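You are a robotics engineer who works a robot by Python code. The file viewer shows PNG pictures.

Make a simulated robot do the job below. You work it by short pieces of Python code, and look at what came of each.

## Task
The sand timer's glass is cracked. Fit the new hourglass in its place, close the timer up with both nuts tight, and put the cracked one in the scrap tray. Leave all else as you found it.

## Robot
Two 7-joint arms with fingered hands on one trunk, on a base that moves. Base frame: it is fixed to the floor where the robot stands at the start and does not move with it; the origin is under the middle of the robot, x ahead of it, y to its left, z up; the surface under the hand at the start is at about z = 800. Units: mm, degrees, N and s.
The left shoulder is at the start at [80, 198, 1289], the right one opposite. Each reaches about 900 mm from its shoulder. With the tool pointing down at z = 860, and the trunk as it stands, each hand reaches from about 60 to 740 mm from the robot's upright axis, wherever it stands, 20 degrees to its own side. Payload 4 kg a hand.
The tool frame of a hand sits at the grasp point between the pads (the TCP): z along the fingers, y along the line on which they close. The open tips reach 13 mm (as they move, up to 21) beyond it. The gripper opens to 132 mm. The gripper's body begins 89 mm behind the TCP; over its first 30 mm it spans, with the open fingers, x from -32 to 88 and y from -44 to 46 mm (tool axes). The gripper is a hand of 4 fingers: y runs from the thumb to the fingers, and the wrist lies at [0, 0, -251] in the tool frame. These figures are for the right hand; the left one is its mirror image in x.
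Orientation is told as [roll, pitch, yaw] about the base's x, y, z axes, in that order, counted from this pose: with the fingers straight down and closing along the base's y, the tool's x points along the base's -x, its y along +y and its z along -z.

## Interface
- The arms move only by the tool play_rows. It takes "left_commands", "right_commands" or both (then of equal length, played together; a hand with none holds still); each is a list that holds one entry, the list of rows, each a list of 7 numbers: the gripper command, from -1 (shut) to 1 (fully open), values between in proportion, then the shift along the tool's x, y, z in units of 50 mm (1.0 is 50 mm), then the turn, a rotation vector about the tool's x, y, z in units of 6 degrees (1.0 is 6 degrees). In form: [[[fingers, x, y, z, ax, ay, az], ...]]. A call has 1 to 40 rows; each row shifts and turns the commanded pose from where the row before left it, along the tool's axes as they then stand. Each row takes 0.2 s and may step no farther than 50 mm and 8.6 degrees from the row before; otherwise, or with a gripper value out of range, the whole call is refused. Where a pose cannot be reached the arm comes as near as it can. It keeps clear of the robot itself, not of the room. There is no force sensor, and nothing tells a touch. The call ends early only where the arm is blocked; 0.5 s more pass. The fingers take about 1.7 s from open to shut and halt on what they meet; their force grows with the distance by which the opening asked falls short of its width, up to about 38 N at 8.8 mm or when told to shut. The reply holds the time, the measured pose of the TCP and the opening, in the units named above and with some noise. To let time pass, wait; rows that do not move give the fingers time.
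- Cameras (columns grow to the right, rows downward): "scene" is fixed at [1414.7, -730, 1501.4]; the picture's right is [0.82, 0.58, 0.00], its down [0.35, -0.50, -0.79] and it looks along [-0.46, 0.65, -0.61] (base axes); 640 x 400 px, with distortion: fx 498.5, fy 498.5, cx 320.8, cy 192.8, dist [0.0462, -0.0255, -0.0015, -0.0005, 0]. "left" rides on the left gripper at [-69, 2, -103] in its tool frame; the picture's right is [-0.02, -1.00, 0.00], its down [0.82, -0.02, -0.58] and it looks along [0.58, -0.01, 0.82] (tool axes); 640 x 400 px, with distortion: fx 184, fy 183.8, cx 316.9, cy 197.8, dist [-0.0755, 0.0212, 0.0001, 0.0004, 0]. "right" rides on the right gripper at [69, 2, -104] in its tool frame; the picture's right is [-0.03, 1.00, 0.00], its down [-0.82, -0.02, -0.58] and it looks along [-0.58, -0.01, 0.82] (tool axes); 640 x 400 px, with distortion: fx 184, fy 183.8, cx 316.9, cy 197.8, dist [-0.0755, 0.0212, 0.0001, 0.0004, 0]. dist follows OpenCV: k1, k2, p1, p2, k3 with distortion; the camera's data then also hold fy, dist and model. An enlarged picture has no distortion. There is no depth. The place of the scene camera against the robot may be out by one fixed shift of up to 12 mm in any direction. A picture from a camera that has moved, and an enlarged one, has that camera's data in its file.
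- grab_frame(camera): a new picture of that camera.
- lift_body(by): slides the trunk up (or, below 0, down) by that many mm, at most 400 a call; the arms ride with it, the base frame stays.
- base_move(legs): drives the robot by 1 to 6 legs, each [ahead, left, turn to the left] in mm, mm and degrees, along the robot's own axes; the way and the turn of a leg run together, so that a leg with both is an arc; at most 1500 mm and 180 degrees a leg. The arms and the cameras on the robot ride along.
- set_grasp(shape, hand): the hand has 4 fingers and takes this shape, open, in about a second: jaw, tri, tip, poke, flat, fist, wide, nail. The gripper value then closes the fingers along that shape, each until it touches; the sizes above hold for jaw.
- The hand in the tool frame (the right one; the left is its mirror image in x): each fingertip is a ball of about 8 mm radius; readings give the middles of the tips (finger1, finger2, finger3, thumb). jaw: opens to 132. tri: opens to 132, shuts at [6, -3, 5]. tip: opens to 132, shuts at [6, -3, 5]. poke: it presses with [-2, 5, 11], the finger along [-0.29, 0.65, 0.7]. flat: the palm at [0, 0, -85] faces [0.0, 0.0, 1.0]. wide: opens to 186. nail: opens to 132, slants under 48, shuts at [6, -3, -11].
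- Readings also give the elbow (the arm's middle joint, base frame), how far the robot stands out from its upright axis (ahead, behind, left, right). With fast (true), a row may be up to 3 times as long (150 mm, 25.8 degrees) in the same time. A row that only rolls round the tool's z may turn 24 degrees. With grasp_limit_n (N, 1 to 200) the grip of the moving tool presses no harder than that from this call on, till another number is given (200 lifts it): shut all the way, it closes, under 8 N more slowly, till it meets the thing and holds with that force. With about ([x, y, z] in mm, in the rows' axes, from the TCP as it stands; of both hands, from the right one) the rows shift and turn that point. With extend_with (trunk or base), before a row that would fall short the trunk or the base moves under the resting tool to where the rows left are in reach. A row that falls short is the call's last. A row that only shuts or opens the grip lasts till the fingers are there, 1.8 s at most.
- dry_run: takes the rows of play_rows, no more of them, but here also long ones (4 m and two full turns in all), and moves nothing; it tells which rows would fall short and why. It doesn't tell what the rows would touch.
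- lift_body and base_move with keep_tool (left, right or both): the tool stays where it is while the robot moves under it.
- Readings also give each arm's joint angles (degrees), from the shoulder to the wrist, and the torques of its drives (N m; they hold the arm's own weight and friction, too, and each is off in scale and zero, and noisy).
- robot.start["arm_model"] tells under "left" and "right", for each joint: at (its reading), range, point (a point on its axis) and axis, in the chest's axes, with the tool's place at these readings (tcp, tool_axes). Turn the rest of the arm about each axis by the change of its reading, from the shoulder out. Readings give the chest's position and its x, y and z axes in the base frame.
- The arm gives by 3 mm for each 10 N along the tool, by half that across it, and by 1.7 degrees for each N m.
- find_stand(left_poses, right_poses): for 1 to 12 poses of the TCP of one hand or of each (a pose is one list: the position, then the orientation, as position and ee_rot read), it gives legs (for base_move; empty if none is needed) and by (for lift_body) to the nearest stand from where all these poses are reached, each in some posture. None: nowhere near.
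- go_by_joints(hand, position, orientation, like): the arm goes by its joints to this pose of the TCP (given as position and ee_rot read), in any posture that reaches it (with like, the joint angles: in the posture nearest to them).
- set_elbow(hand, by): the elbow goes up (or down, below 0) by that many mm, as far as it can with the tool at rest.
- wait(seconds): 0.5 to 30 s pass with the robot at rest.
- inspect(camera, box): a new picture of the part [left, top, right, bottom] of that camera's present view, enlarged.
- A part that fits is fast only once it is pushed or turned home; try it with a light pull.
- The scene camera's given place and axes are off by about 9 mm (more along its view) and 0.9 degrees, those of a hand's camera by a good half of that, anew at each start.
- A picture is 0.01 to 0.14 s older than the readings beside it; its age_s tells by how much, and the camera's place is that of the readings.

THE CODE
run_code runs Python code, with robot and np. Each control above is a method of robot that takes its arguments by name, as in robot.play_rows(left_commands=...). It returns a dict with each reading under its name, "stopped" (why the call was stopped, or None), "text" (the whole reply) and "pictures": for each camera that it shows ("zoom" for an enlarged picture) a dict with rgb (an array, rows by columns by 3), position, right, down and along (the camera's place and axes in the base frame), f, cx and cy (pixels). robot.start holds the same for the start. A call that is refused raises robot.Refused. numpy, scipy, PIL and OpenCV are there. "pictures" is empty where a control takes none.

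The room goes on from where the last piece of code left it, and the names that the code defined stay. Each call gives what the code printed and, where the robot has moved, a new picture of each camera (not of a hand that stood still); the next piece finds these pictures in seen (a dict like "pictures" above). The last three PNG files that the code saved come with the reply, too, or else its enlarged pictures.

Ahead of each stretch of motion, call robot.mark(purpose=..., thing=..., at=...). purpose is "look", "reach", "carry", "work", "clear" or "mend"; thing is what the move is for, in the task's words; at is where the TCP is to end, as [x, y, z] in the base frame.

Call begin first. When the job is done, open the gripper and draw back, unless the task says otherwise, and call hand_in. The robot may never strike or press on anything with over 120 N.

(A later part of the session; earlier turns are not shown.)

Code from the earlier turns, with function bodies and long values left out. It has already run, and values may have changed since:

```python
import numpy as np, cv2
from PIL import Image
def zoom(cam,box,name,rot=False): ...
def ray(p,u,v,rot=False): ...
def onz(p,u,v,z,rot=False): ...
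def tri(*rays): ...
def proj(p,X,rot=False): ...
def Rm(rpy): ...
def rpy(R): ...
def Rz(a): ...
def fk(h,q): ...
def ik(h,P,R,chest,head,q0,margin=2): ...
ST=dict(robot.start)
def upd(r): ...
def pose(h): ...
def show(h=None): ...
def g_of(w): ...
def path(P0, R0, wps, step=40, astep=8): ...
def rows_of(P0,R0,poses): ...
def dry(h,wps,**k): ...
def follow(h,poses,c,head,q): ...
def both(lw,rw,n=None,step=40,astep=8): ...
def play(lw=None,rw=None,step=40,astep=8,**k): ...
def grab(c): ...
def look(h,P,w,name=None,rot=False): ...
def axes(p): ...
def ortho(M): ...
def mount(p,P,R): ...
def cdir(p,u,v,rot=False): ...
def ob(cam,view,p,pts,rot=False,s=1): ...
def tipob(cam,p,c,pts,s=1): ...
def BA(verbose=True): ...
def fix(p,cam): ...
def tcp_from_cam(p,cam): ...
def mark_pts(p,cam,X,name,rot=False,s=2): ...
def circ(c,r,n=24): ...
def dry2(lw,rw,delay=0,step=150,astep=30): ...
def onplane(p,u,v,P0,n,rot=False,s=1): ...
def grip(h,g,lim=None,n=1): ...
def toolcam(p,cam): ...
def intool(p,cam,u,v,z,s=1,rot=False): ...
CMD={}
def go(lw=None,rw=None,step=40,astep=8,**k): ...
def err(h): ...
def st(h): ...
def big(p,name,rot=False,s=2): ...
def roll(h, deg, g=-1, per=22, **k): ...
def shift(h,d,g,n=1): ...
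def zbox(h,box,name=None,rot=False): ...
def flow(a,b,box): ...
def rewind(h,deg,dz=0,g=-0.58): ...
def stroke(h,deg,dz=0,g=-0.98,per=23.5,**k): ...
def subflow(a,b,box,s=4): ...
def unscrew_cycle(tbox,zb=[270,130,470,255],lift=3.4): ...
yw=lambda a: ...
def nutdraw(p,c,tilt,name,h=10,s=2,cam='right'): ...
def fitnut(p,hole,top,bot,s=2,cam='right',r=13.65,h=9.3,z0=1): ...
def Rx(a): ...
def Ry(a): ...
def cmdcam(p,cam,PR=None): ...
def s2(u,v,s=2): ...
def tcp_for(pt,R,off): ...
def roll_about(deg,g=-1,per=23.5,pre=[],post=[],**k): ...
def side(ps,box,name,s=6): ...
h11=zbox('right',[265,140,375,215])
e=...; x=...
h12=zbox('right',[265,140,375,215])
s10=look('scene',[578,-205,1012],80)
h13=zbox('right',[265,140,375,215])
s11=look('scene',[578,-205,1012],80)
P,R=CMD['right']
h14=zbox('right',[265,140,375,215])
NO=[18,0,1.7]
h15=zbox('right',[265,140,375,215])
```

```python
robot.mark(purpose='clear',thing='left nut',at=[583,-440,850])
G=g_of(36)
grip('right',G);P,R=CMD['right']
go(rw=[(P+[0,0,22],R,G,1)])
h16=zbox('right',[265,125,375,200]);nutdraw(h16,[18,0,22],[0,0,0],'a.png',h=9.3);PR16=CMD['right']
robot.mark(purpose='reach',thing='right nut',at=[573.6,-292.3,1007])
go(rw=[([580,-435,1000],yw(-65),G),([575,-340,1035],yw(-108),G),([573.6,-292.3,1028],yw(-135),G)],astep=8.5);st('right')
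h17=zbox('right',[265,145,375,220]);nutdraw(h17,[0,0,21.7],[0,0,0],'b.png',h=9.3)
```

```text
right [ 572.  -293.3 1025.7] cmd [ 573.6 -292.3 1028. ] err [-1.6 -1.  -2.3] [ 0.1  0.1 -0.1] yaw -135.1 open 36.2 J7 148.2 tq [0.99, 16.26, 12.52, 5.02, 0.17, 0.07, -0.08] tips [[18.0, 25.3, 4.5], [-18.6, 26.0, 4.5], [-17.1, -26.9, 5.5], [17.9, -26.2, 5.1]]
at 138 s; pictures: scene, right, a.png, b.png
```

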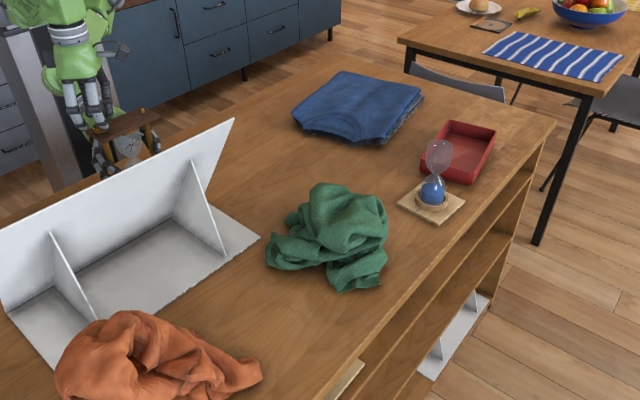

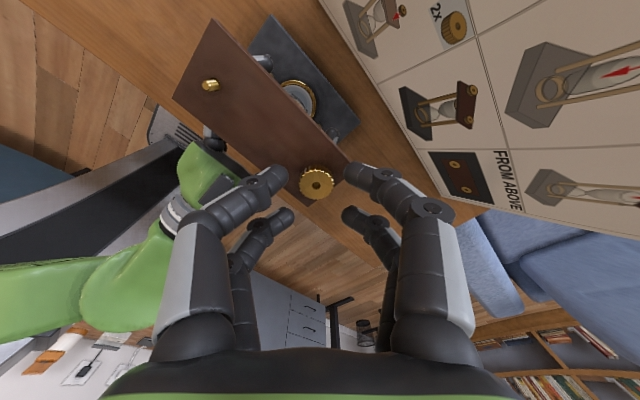

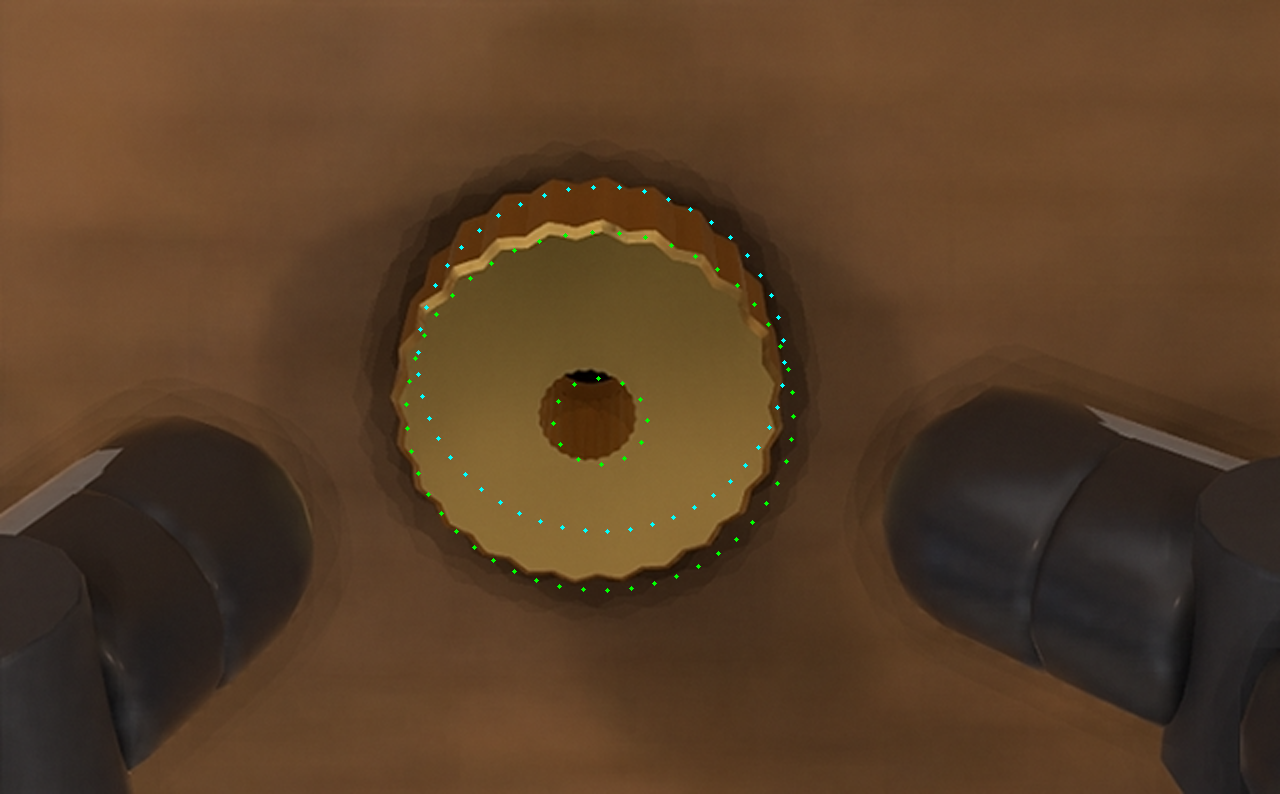

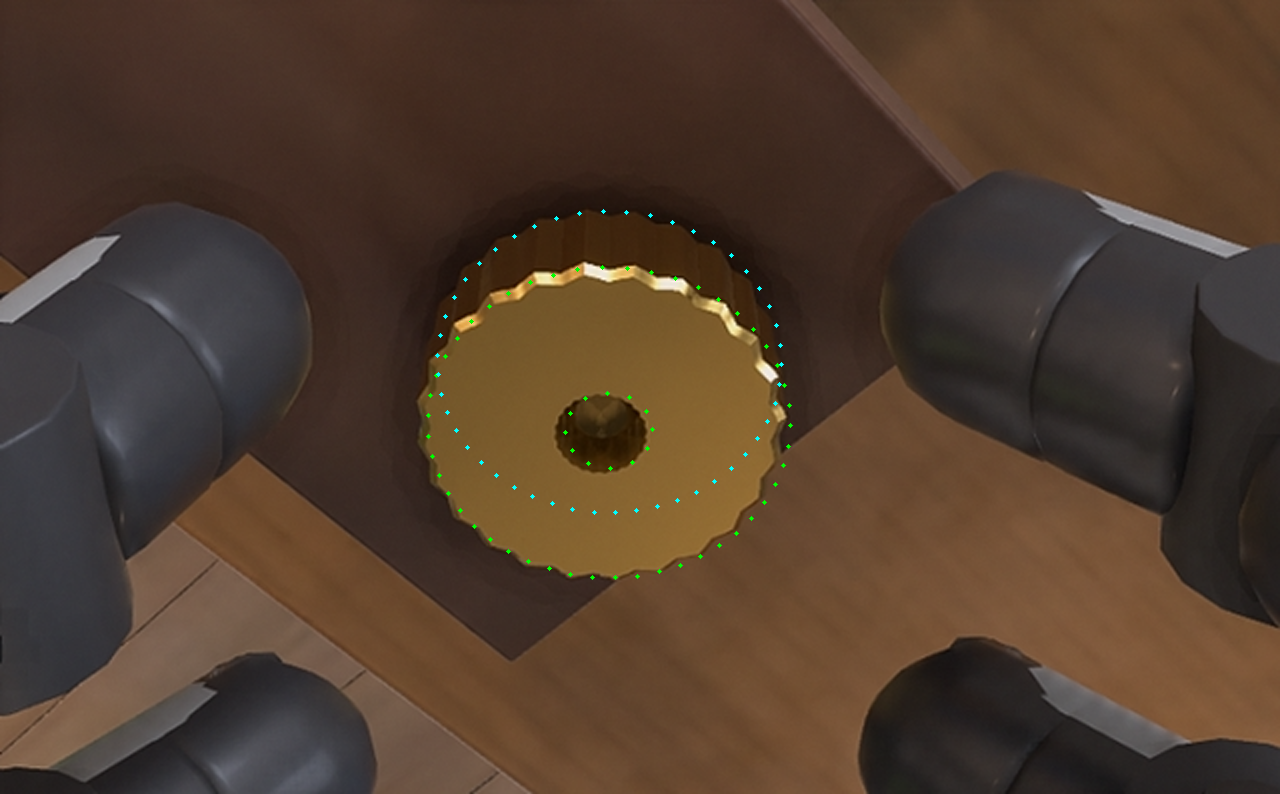

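```python
x,e=fitnut(h17,(601,433),[(418,402),(419,446),(477,544),(569,576),(616,580),(703,560),(766,503),(787,418),(757,340),(637,264),(587,262),(491,295)],[(538,220),(587,210),(635,212),(683,226),(724,252),(495,241)]);print(x,e)
P,R=CMD['right'];NB=P+R@x[:3];print(NB)
CMD['right']=(P+[0,0,1006.3-NB[2]],R);NB[2]=1006.3
go(rw=[(NB+[0,0,1.2],R,g_of(30),2)]);st('right')
sB0=look('scene',[574,-280,1005],80)
robot.mark(purpose='work',thing='unscrew the right nut',at=[573.6,-292.3,1011])
stroke('right',30,0,g=-1,per=10,grasp_limit_n=25);roll('right',297.5,per=23.5);st('right')
rewind('right',-327.5,1.0,g=g_of(24));st('right')
h18=zbox('right',[265,160,375,235]);nutdraw(h18,[0,0,1.2],[0,0,0],'a.png',h=9.3)
sB1=look('scene',[574,-280,1005],80);Image.fromarray(np.vstack([sB0['rgb'],sB1['rgb']])).save('b.png')
```

```text
[ 1.3 -0.5 19.4 -0.9 -0.8] 0.39067289147283546
[ 574.2 -291.1 1008.6]
right [ 572.9 -292.6 1008.2] cmd [ 574.2 -291.1 1007.5] err [-1.3 -1.5  0.7] [ 0.3 -0.  -0.1] yaw -135.1 open 28.8 J7 151.2 tq [0.14, 15.35, 12.59, 4.98, 0.25, 0.01, -0.1] tips [[18.3, 17.2, 4.1], [-17.9, 17.7, 2.9], [-18.8, -17.4, 3.7], [18.4, -20.0, 3.7]]
right [ 573.5 -292.2 1008. ] cmd [ 574.2 -291.1 1007.5] err [-0.7 -1.1  0.5] [0.3 0.2 0.3] yaw -167.2 open 0.0 J7 -157.1 tq [-0.85, 15.4, 14.11, 5.89, 0.65, 0.14, -0.09] tips [[17.9, 4.4, 4.3], [-18.4, 4.8, 4.2], [-17.2, -4.7, 3.6], [19.6, -4.4, 2.9]]
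right [ 573.7 -290.8 1010.2] cmd [ 574.2 -291.1 1008.5] err [-0.5  0.3  1.7] [-0.1 -0.1 -0.2] yaw -135.2 open 24.3 J7 147.0 tq [0.6, 16.2, 12.26, 5.31, 0.03, -0.04, -0.05] tips [[17.6, 19.8, 4.5], [-17.4, 19.6, 5.1], [-17.6, -19.8, 5.9], [17.9, -20.1, 5.3]]
at 148 s; pictures: scene, right, a.png, b.png
```

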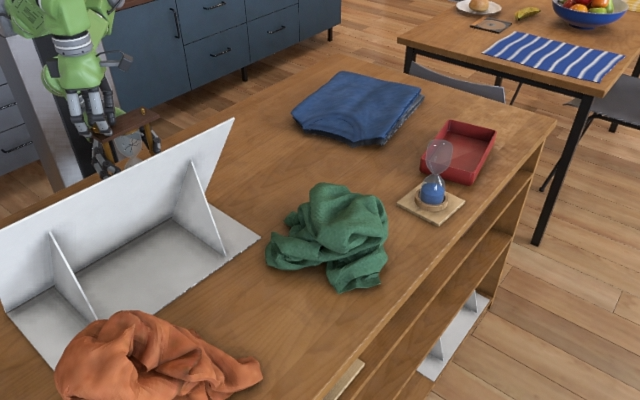

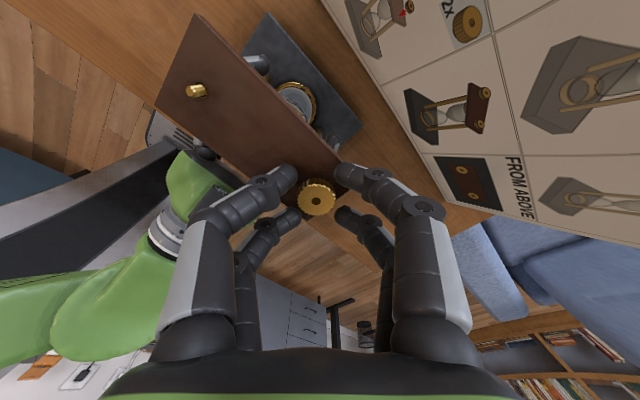

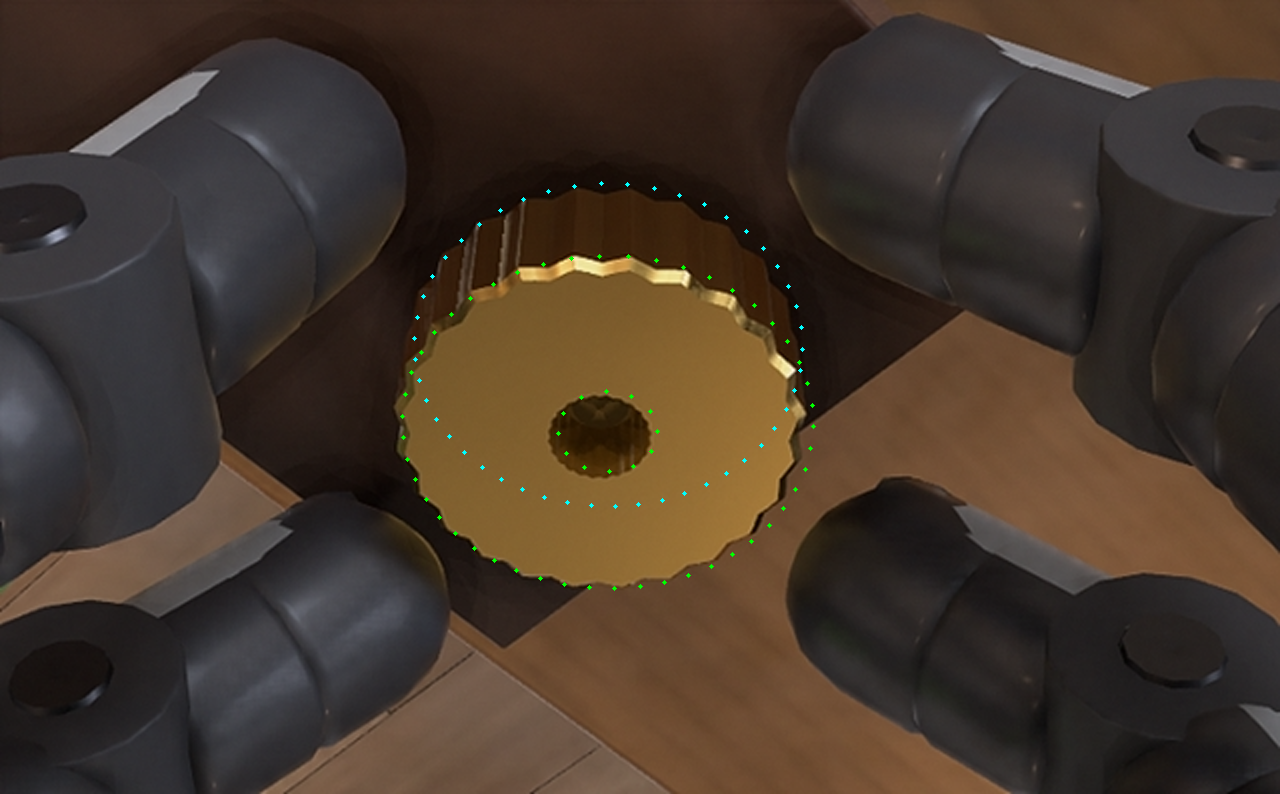

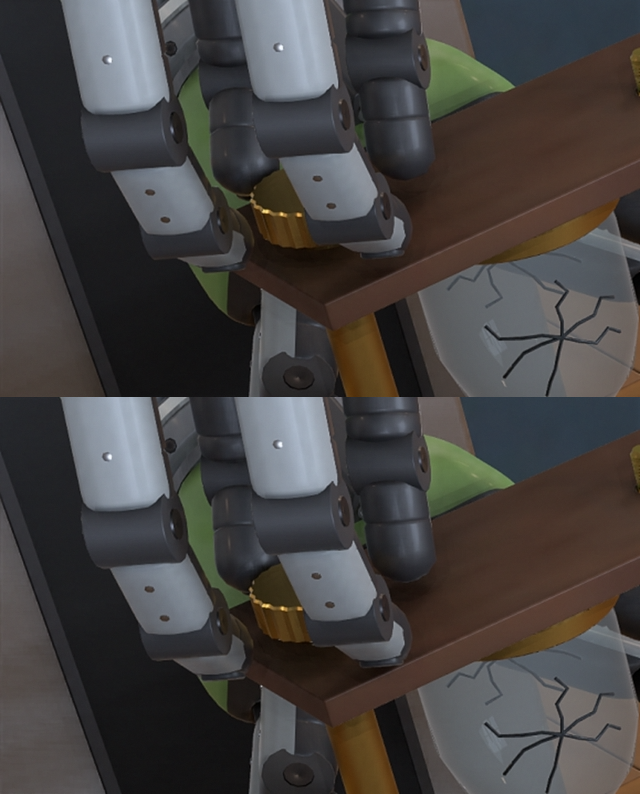

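```python
shift_list=[0.0,1.0,1.0];sBs=[sB0,sB1]
for i in range(3):
    stroke('right',327.5,0,g=-1,grasp_limit_n=12)
    if ST['stopped']:break
    rewind('right',-327.5,shift_list[i],g=g_of(24));st('right')
    if ST['stopped']:break
    sBs.append(look('scene',[574,-280,1005],80))
side(sBs,(240,150,330,270),'b.png',3)
h19=zbox('right',[265,160,375,235]);nutdraw(h19,[0,0,0],[0,0,0],'a.png',h=9.3)
```

```text
right [ 575.1 -293.  1008.9] cmd [ 574.2 -291.1 1008.5] err [ 0.9 -1.9  0.4] [ 0.1 -0.  -0.4] yaw -135.4 open 24.4 J7 145.7 tq [-0.23, 16.14, 12.11, 5.35, 0.16, -0.08, -0.03] tips [[18.6, 19.1, 5.4], [-18.8, 19.5, 5.2], [-18.5, -21.1, 4.3], [17.8, -20.4, 4.5]]
right [ 574.  -291.5 1010. ] cmd [ 574.2 -291.1 1009.5] err [-0.2 -0.4  0.5] [ 0.2  0.2 -0.2] yaw -135.2 open 25.2 J7 145.8 tq [-0.17, 16.13, 11.91, 5.28, 0.29, -0.1, -0.12] tips [[18.0, 21.2, 5.1], [-17.5, 20.2, 4.9], [-18.1, -19.6, 4.7], [18.3, -20.4, 4.4]]
right [ 574.9 -292.1 1011.7] cmd [ 574.2 -291.1 1010.5] err [ 0.7 -1.   1.2] [ 0.3  0.4 -0.3] yaw -135.3 open 24.8 J7 147.8 tq [0.91, 16.05, 12.48, 5.13, 0.24, 0.03, -0.1] tips [[17.3, 19.8, 5.1], [-18.2, 20.6, 5.3], [-17.8, -20.2, 5.1], [18.4, -19.9, 5.0]]
at 174 s; pictures: scene, b.png, a.png
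```

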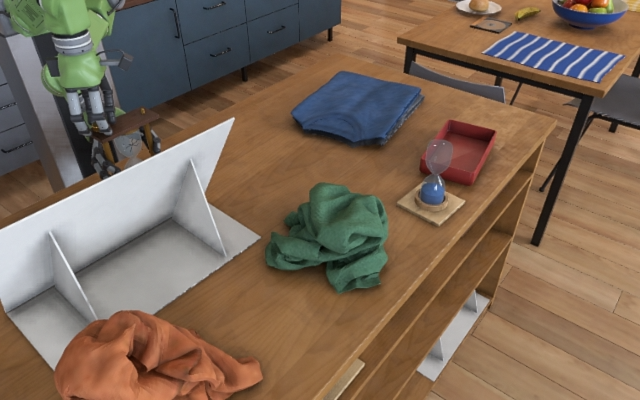

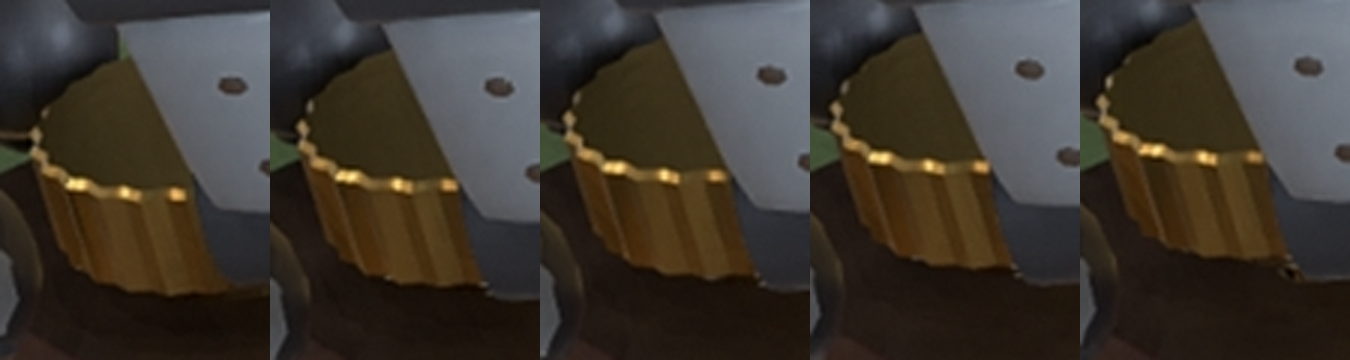

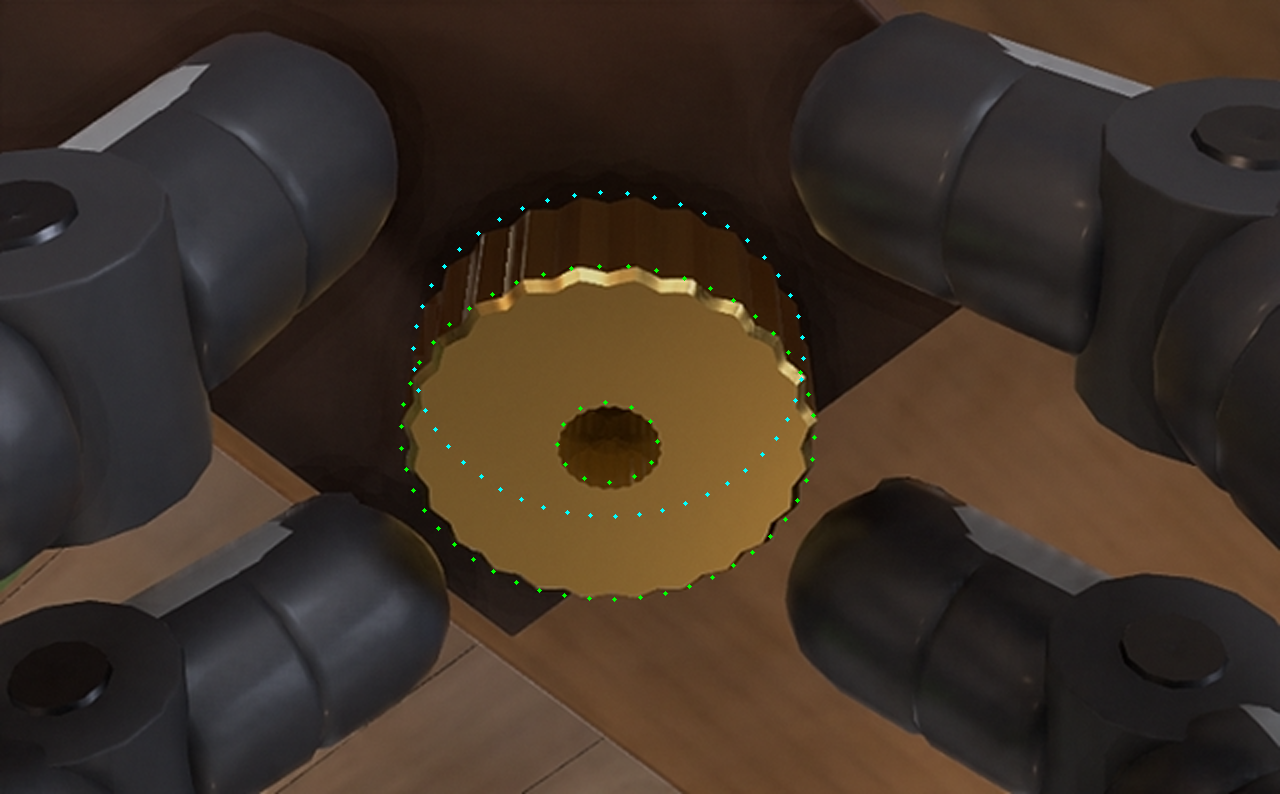

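```python
shift('right',[0,0,-1.2],g_of(24))
stroke('right',280,0,g=-1,grasp_limit_n=14);st('right')
sB5=look('scene',[574,-280,1005],80)
shift('right',[0,0,4],-1);st('right')
sB6=look('scene',[574,-280,1005],80);side([sB5,sB6],(220,130,380,290),'b.png',4)
```

```text
right [ 573.4 -291.6 1010.2] cmd [ 574.2 -291.1 1009.3] err [-0.8 -0.5  0.9] [0.2 0.1 0.2] yaw 145.2 open 0.0 J7 -110.2 tq [-0.5, 15.83, 13.61, 6.47, 0.81, 0.21, -0.07] tips [[18.0, 5.9, 4.6], [-18.6, 5.8, 4.5], [-18.2, -6.0, 4.6], [19.8, -2.3, 4.3]]
right [ 573.7 -291.6 1014.7] cmd [ 574.2 -291.1 1013.3] err [-0.5 -0.5  1.4] [ 0.3  0.2 -0. ] yaw 145.0 open 0.0 J7 -110.2 tq [-0.48, 16.37, 13.86, 5.76, 0.59, 0.2, -0.04] tips [[18.0, 5.9, 4.6], [-18.6, 5.8, 4.5], [-18.2, -6.0, 4.6], [19.8, -2.3, 4.3]]
at 179 s; pictures: scene, right, b.png
```

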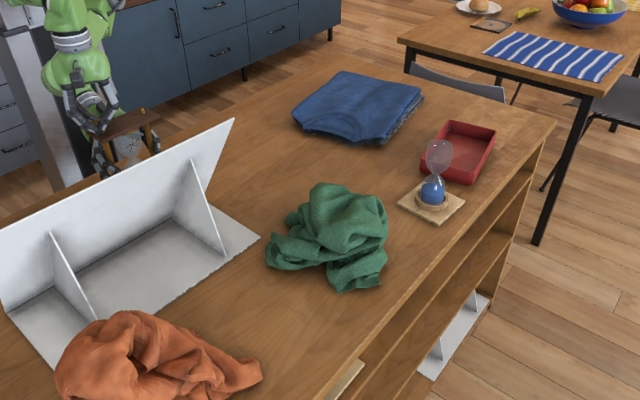

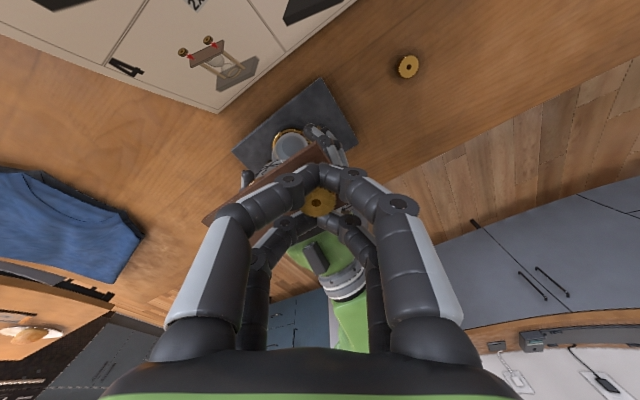

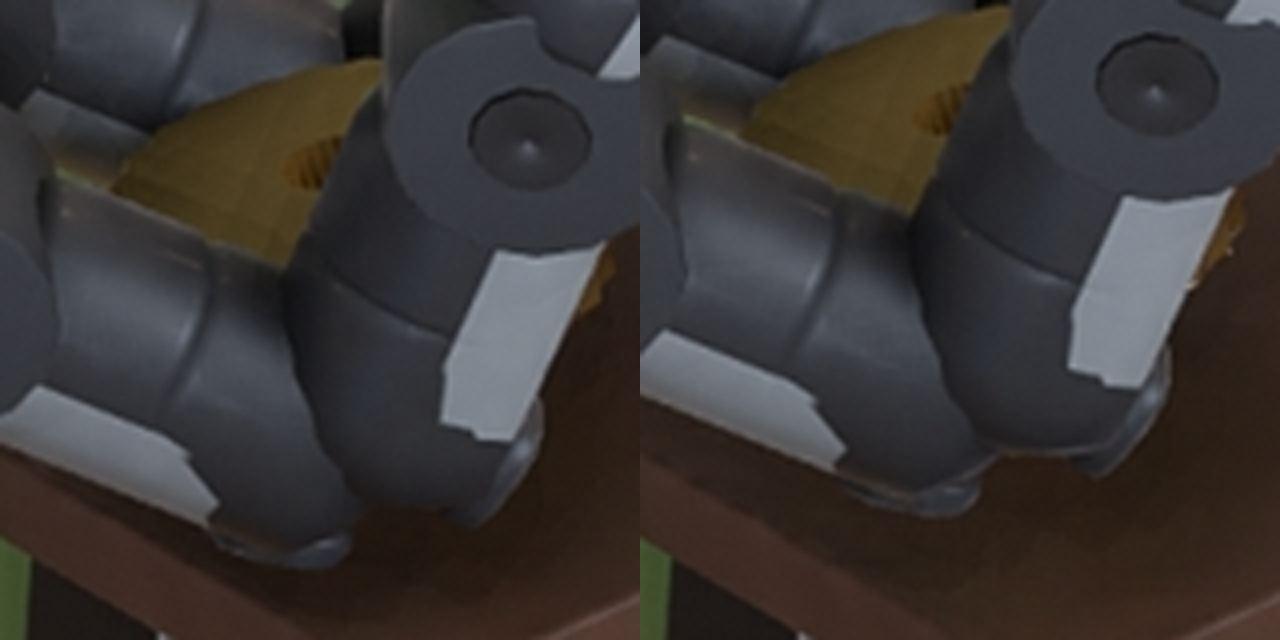

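```python
robot.mark(purpose='reach',thing='right nut, two-tip pinch',at=[559,-281,1010])
shift('right',[0,0,-2],-1)
grip('right',g_of(36),200)
P,R=CMD['right'];CMD['right']=(P+[-0.5,-0.6,1.0],R)
go(rw=[(tcp_for([573.7,-291.9,1010.4],R,[18,0,-0.5]),R,g_of(36),2)]);st('right')
h20=zbox('right',[265,140,375,215]);nutdraw(h20,[18,0,-0.5],[0,0,0],'a.png',h=9.3)
```

```text
right [ 559.3 -281.4 1009.4] cmd [ 559.  -281.6 1009.9] err [ 0.3  0.2 -0.5] [ 0.2  0.1 -0.1] yaw 144.9 open 37.0 J7 -109.7 tq [0.45, 14.53, 12.56, 5.04, 0.1, 0.1, -0.15] tips [[17.5, 26.7, 4.5], [-17.7, 27.3, 5.0], [-18.1, -26.2, 4.7], [17.7, -25.2, 4.9]]
at 182 s; pictures: scene, right, a.png
```

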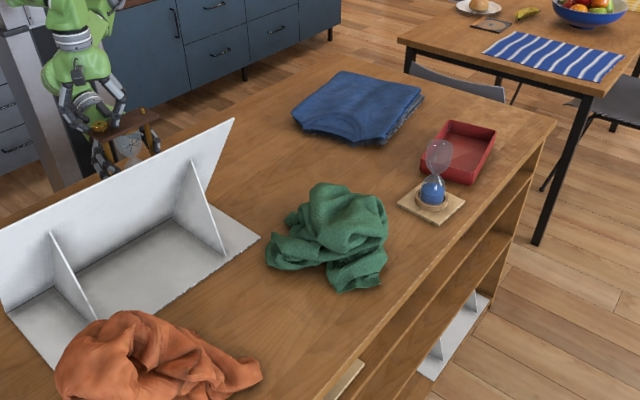

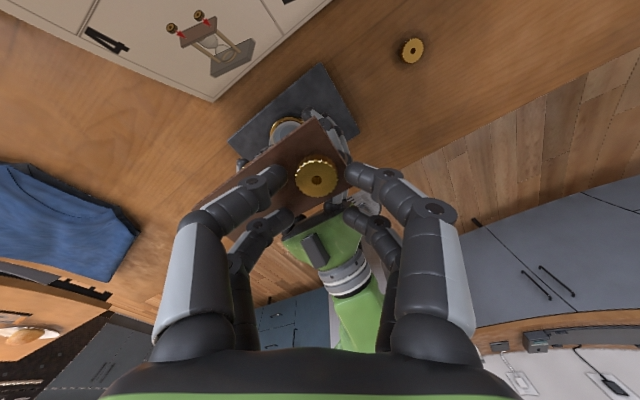

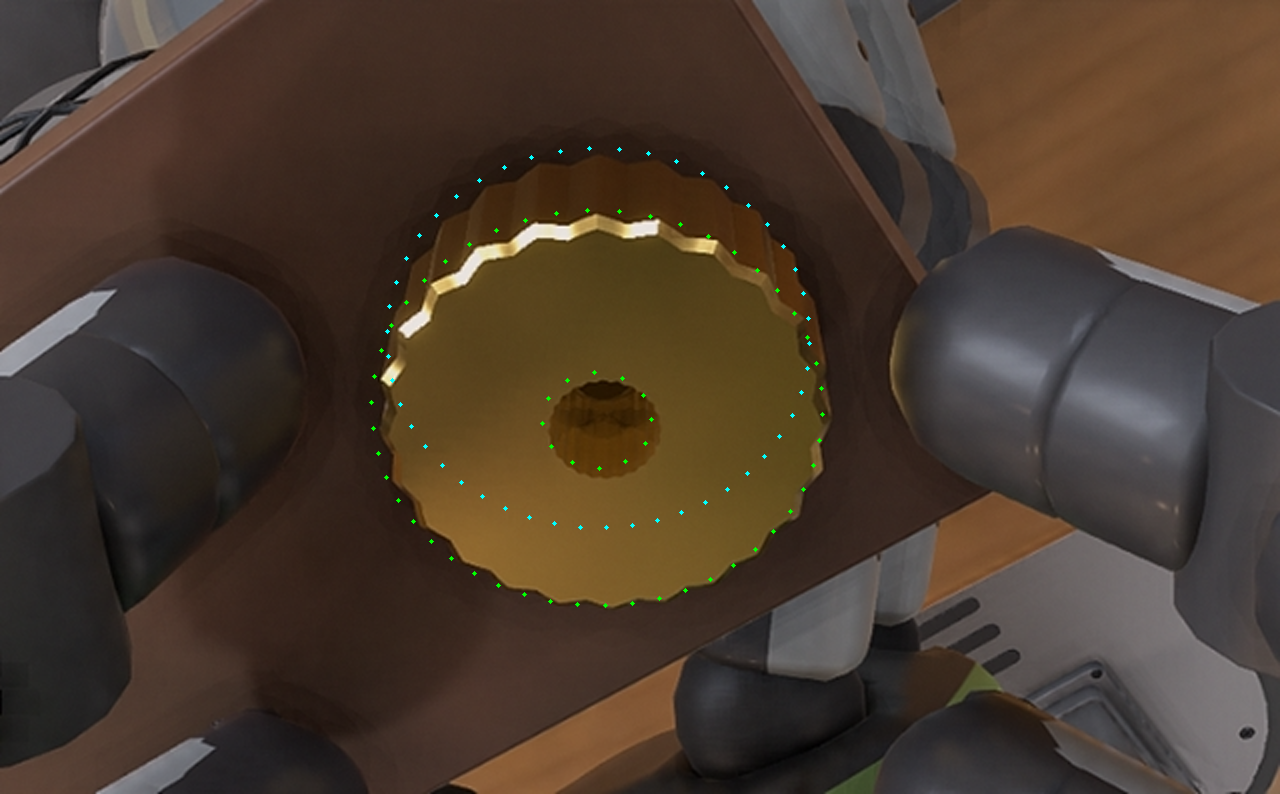

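```python
grip('right',-1,14)
robot.mark(purpose='carry',thing='right nut, to the table',at=[float(v) for v in tcp_for([490,-440,814],yw(87),NO)])
P,R=CMD['right']
go(rw=[(P+[0,0,4],R,-1,1)]);st('right');sB7=look('scene',[574,-280,1005],80)
h21=zbox('right',[265,140,375,215]);side([h20,h21],(130,40,470,340),'a.png',2);side([sB7],(200,120,400,290),'b.png',4)
```

```text
right [ 560.2 -281.4 1013.4] cmd [ 559.  -281.6 1013.9] err [ 1.2  0.2 -0.5] [ 0.3  0.2 -0. ] yaw 145.0 open 12.5 J7 -110.1 tq [0.38, 14.99, 13.25, 5.46, 0.04, -0.05, -0.03] tips [[18.7, 20.1, 5.1], [-17.8, 6.2, 4.2], [-17.8, -5.5, 5.2], [18.0, -17.7, 5.8]]
at 184 s; pictures: scene, right, a.png, b.png
```

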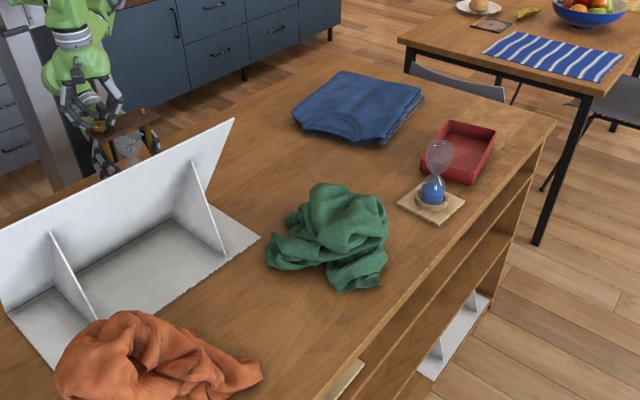

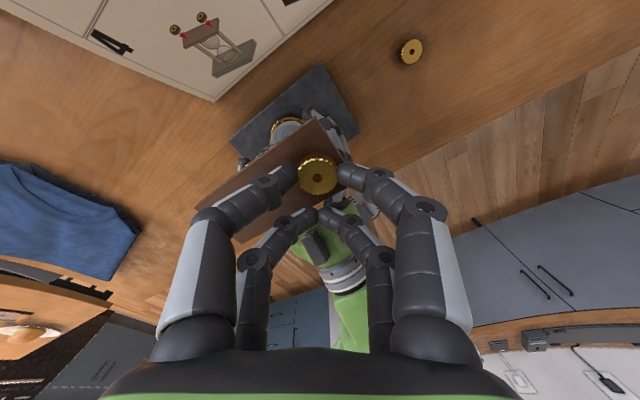

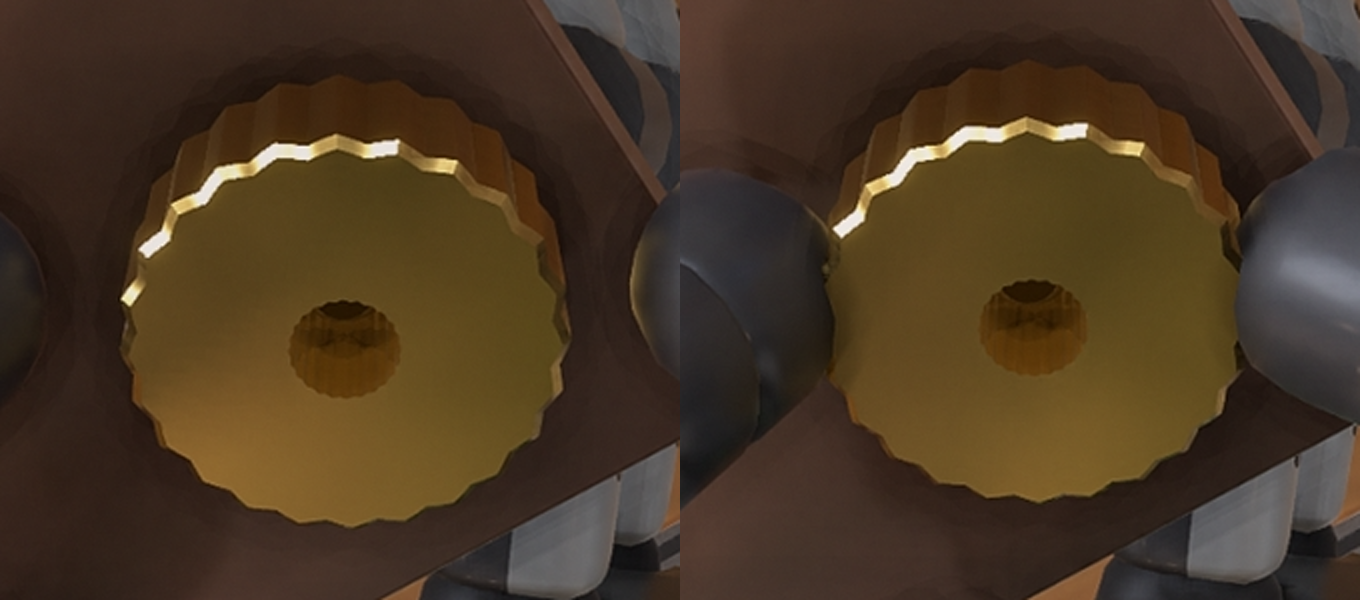

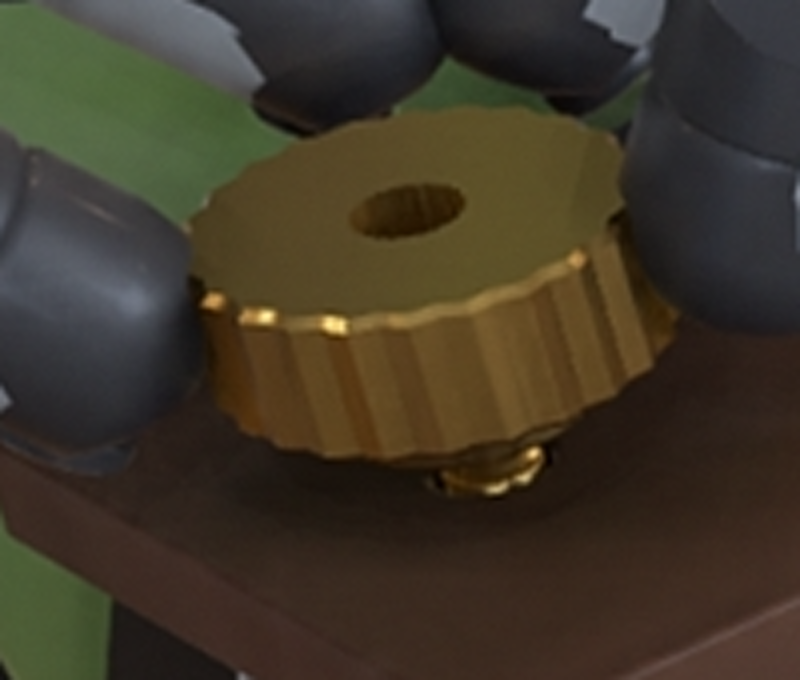

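```python
robot.mark(purpose='mend',thing='right nut, pinch it lower',at=[559,-281.6,1009.2])
grip('right',g_of(33),200)
P,R=CMD['right'];go(rw=[(P+R@[-0.6,0.3,4.6],R,g_of(33),1)])
grip('right',-1,16,n=5);st('right');h22=zbox('right',[265,140,375,215])
shift('right',[0,0,4],-1);st('right');sB8=look('scene',[574,-280,1005],80)
h23=zbox('right',[265,140,375,215]);side([h22,h23],(130,40,470,340),'a.png',2);side([sB7,sB8],(210,120,390,290),'b.png',4)
```

```text
right [ 558.2 -280.9 1009.2] cmd [ 558.3 -281.5 1009.3] err [-0.1  0.6 -0.1] [ 0.3  0.2 -0.1] yaw 144.9 open 13.1 J7 -109.8 tq [0.45, 14.39, 12.81, 5.34, 0.18, -0.06, -0.08] tips [[17.4, 19.8, 5.0], [-18.2, 6.9, 5.4], [-17.7, -6.1, 5.7], [18.4, -18.9, 5.1]]
right [ 557.9 -281.4 1012.3] cmd [ 558.3 -281.5 1013.3] err [-0.4  0.1 -1. ] [ 0.2  0.1 -0. ] yaw 145.0 open 13.4 J7 -110.2 tq [0.92, 14.26, 13.68, 5.73, 0.13, 0.01, -0.11] tips [[17.8, 18.0, 4.7], [-17.5, 6.5, 4.0], [-17.9, -3.4, 5.4], [17.9, -17.4, 4.9]]
at 188 s; pictures: scene, a.png, b.png
```

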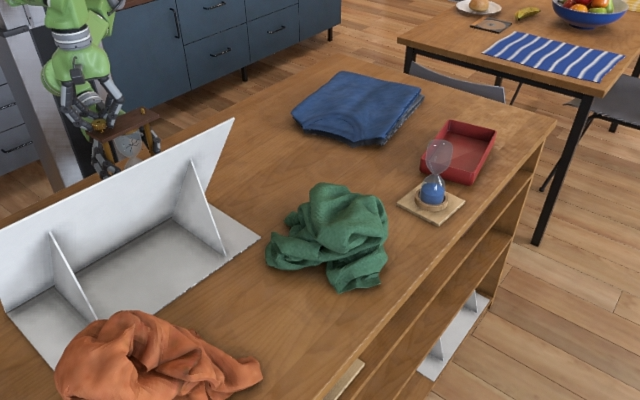

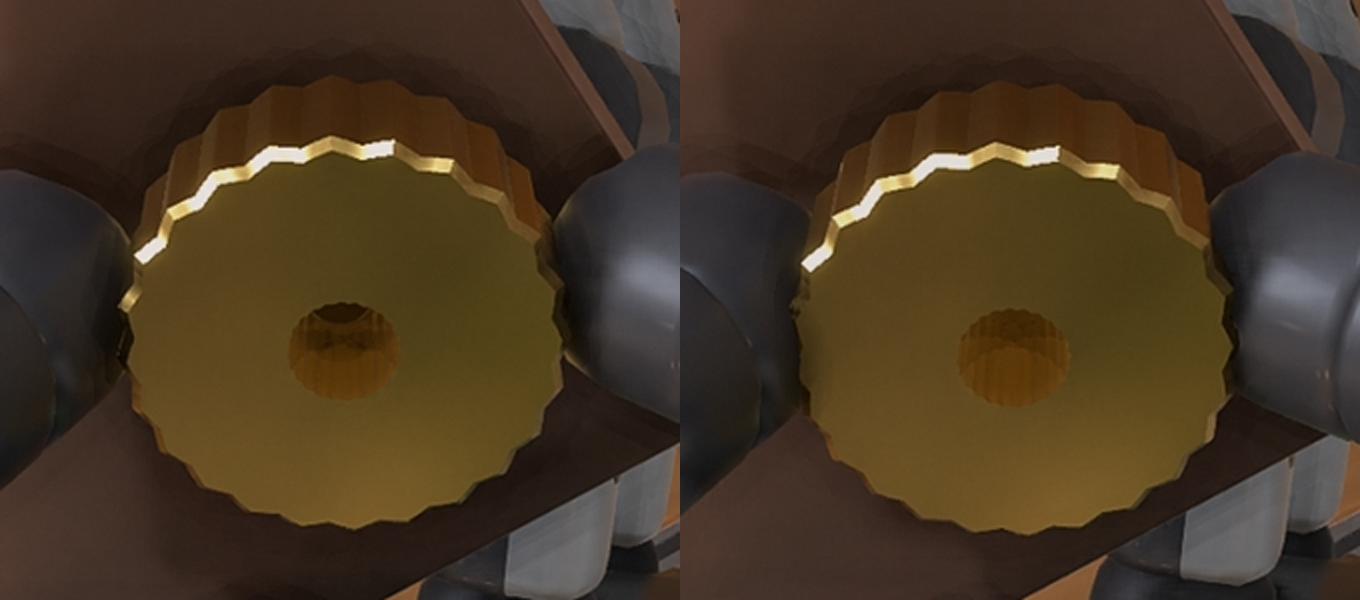

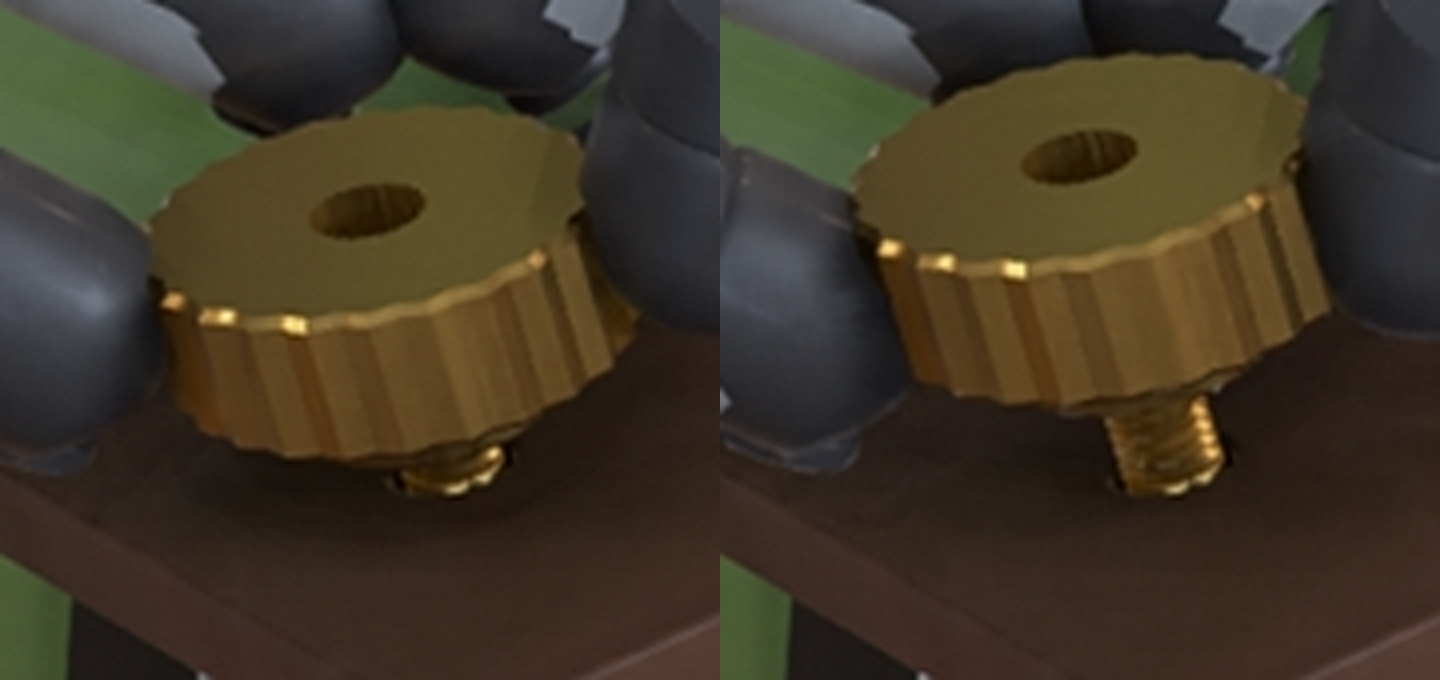

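```python
robot.mark(purpose='carry',thing='right nut, to the table',at=[float(v) for v in tcp_for([490,-440,815],yw(87),[18,0,0])])
P,R=CMD['right'];N0=[18,0,0]
go(rw=[(P+[0,0,7],R,-1,1),(P+[0,0,20],R,-1,1),(tcp_for([530,-400,1025],yw(122),N0),yw(122),-1),(tcp_for([500,-440,970],yw(106),N0),yw(106),-1),(tcp_for([490,-440,860],yw(90),N0),yw(90),-1),(tcp_for([490,-440,823],yw(87),N0),yw(87),-1,2),(tcp_for([490,-440,815.2],yw(87),N0),yw(87),-1,2)],astep=8.5,grasp_limit_n=13);st('right')
h24=zbox('right',[265,140,375,215]);side([h23,h24],(130,40,470,340),'a.png',2)
```

```text
right [ 490.4 -422.1  814.6] cmd [ 490.9 -422.   815.2] err [-0.5 -0.1 -0.6] [ 0.2 -0.1  0.1] yaw 87.1 open 13.2 J7 -56.0 tq [0.68, 13.59, 12.74, 5.96, 0.04, 0.01, -0.06] tips [[17.7, 18.6, 4.9], [-17.5, 6.5, 4.0], [-17.9, -3.4, 5.4], [17.9, -17.4, 4.9]]
at 191 s; pictures: scene, right, a.png
```

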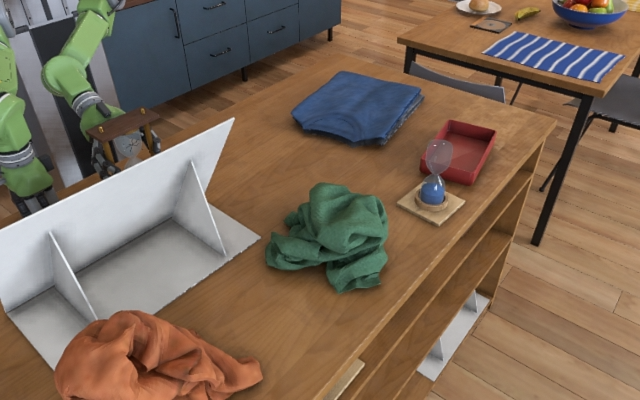

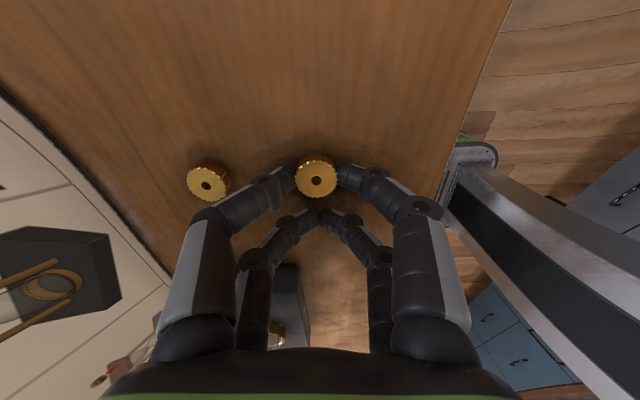

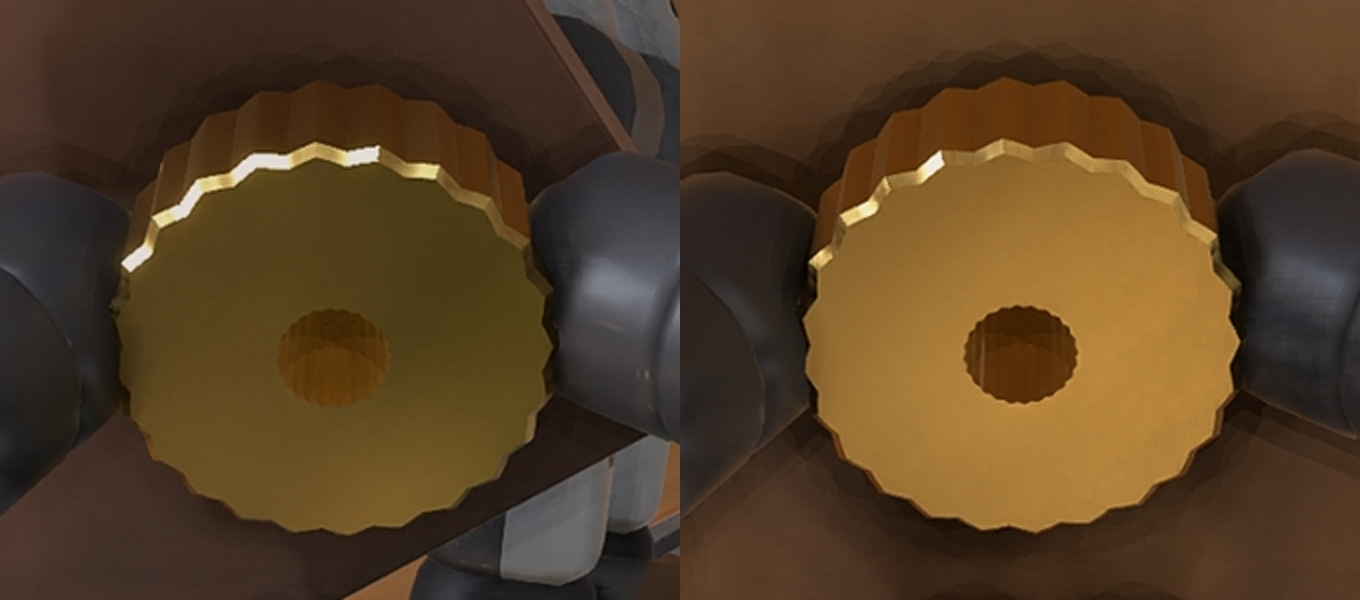

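```python
robot.mark(purpose='clear',thing='right nut and the posts',at=[491,-422,840])
r=robot.play_rows(left_commands=[[[1,0,0,0,0,0,0]]],right_commands=[[[g_of(36),0,0,0,0,0,0]]],grasp_limit_n=200);upd(r);st('left');st('right')
h25=zbox('right',[265,140,375,215]);nutdraw(h25,[18,0,0.6],[0,0,0],'a.png',h=9.3)
lp=zbox('left',[0,0,640,400],'b.png',True)
```

```text
left [ 582.4 -241.4  896.2] cmd [ 583.  -242.8  897. ] err [-0.6  1.4 -0.8] [-0.3  0.   0.2] yaw 177.6 open 131.9 J7 7.1 tq [-0.22, 16.74, 10.27, 7.14, -0.94, -0.31, 0.25] tips [[-17.8, 73.9, 4.7], [18.6, 73.7, 5.6], [18.4, -73.8, 4.9], [-19.4, -74.1, 4.3]]
right [ 490.5 -422.2  815. ] cmd [ 490.9 -422.   815.2] err [-0.4 -0.2 -0.2] [ 0.1 -0.1  0.1] yaw 87.1 open 37.0 J7 -56.1 tq [0.11, 13.33, 12.33, 5.08, 0.07, -0.01, -0.14] tips [[18.0, 26.0, 5.8], [-18.2, 24.5, 5.1], [-17.6, -25.9, 4.6], [17.5, -26.1, 5.6]]
at 193 s; pictures: scene, right, left, a.png, b.png
```

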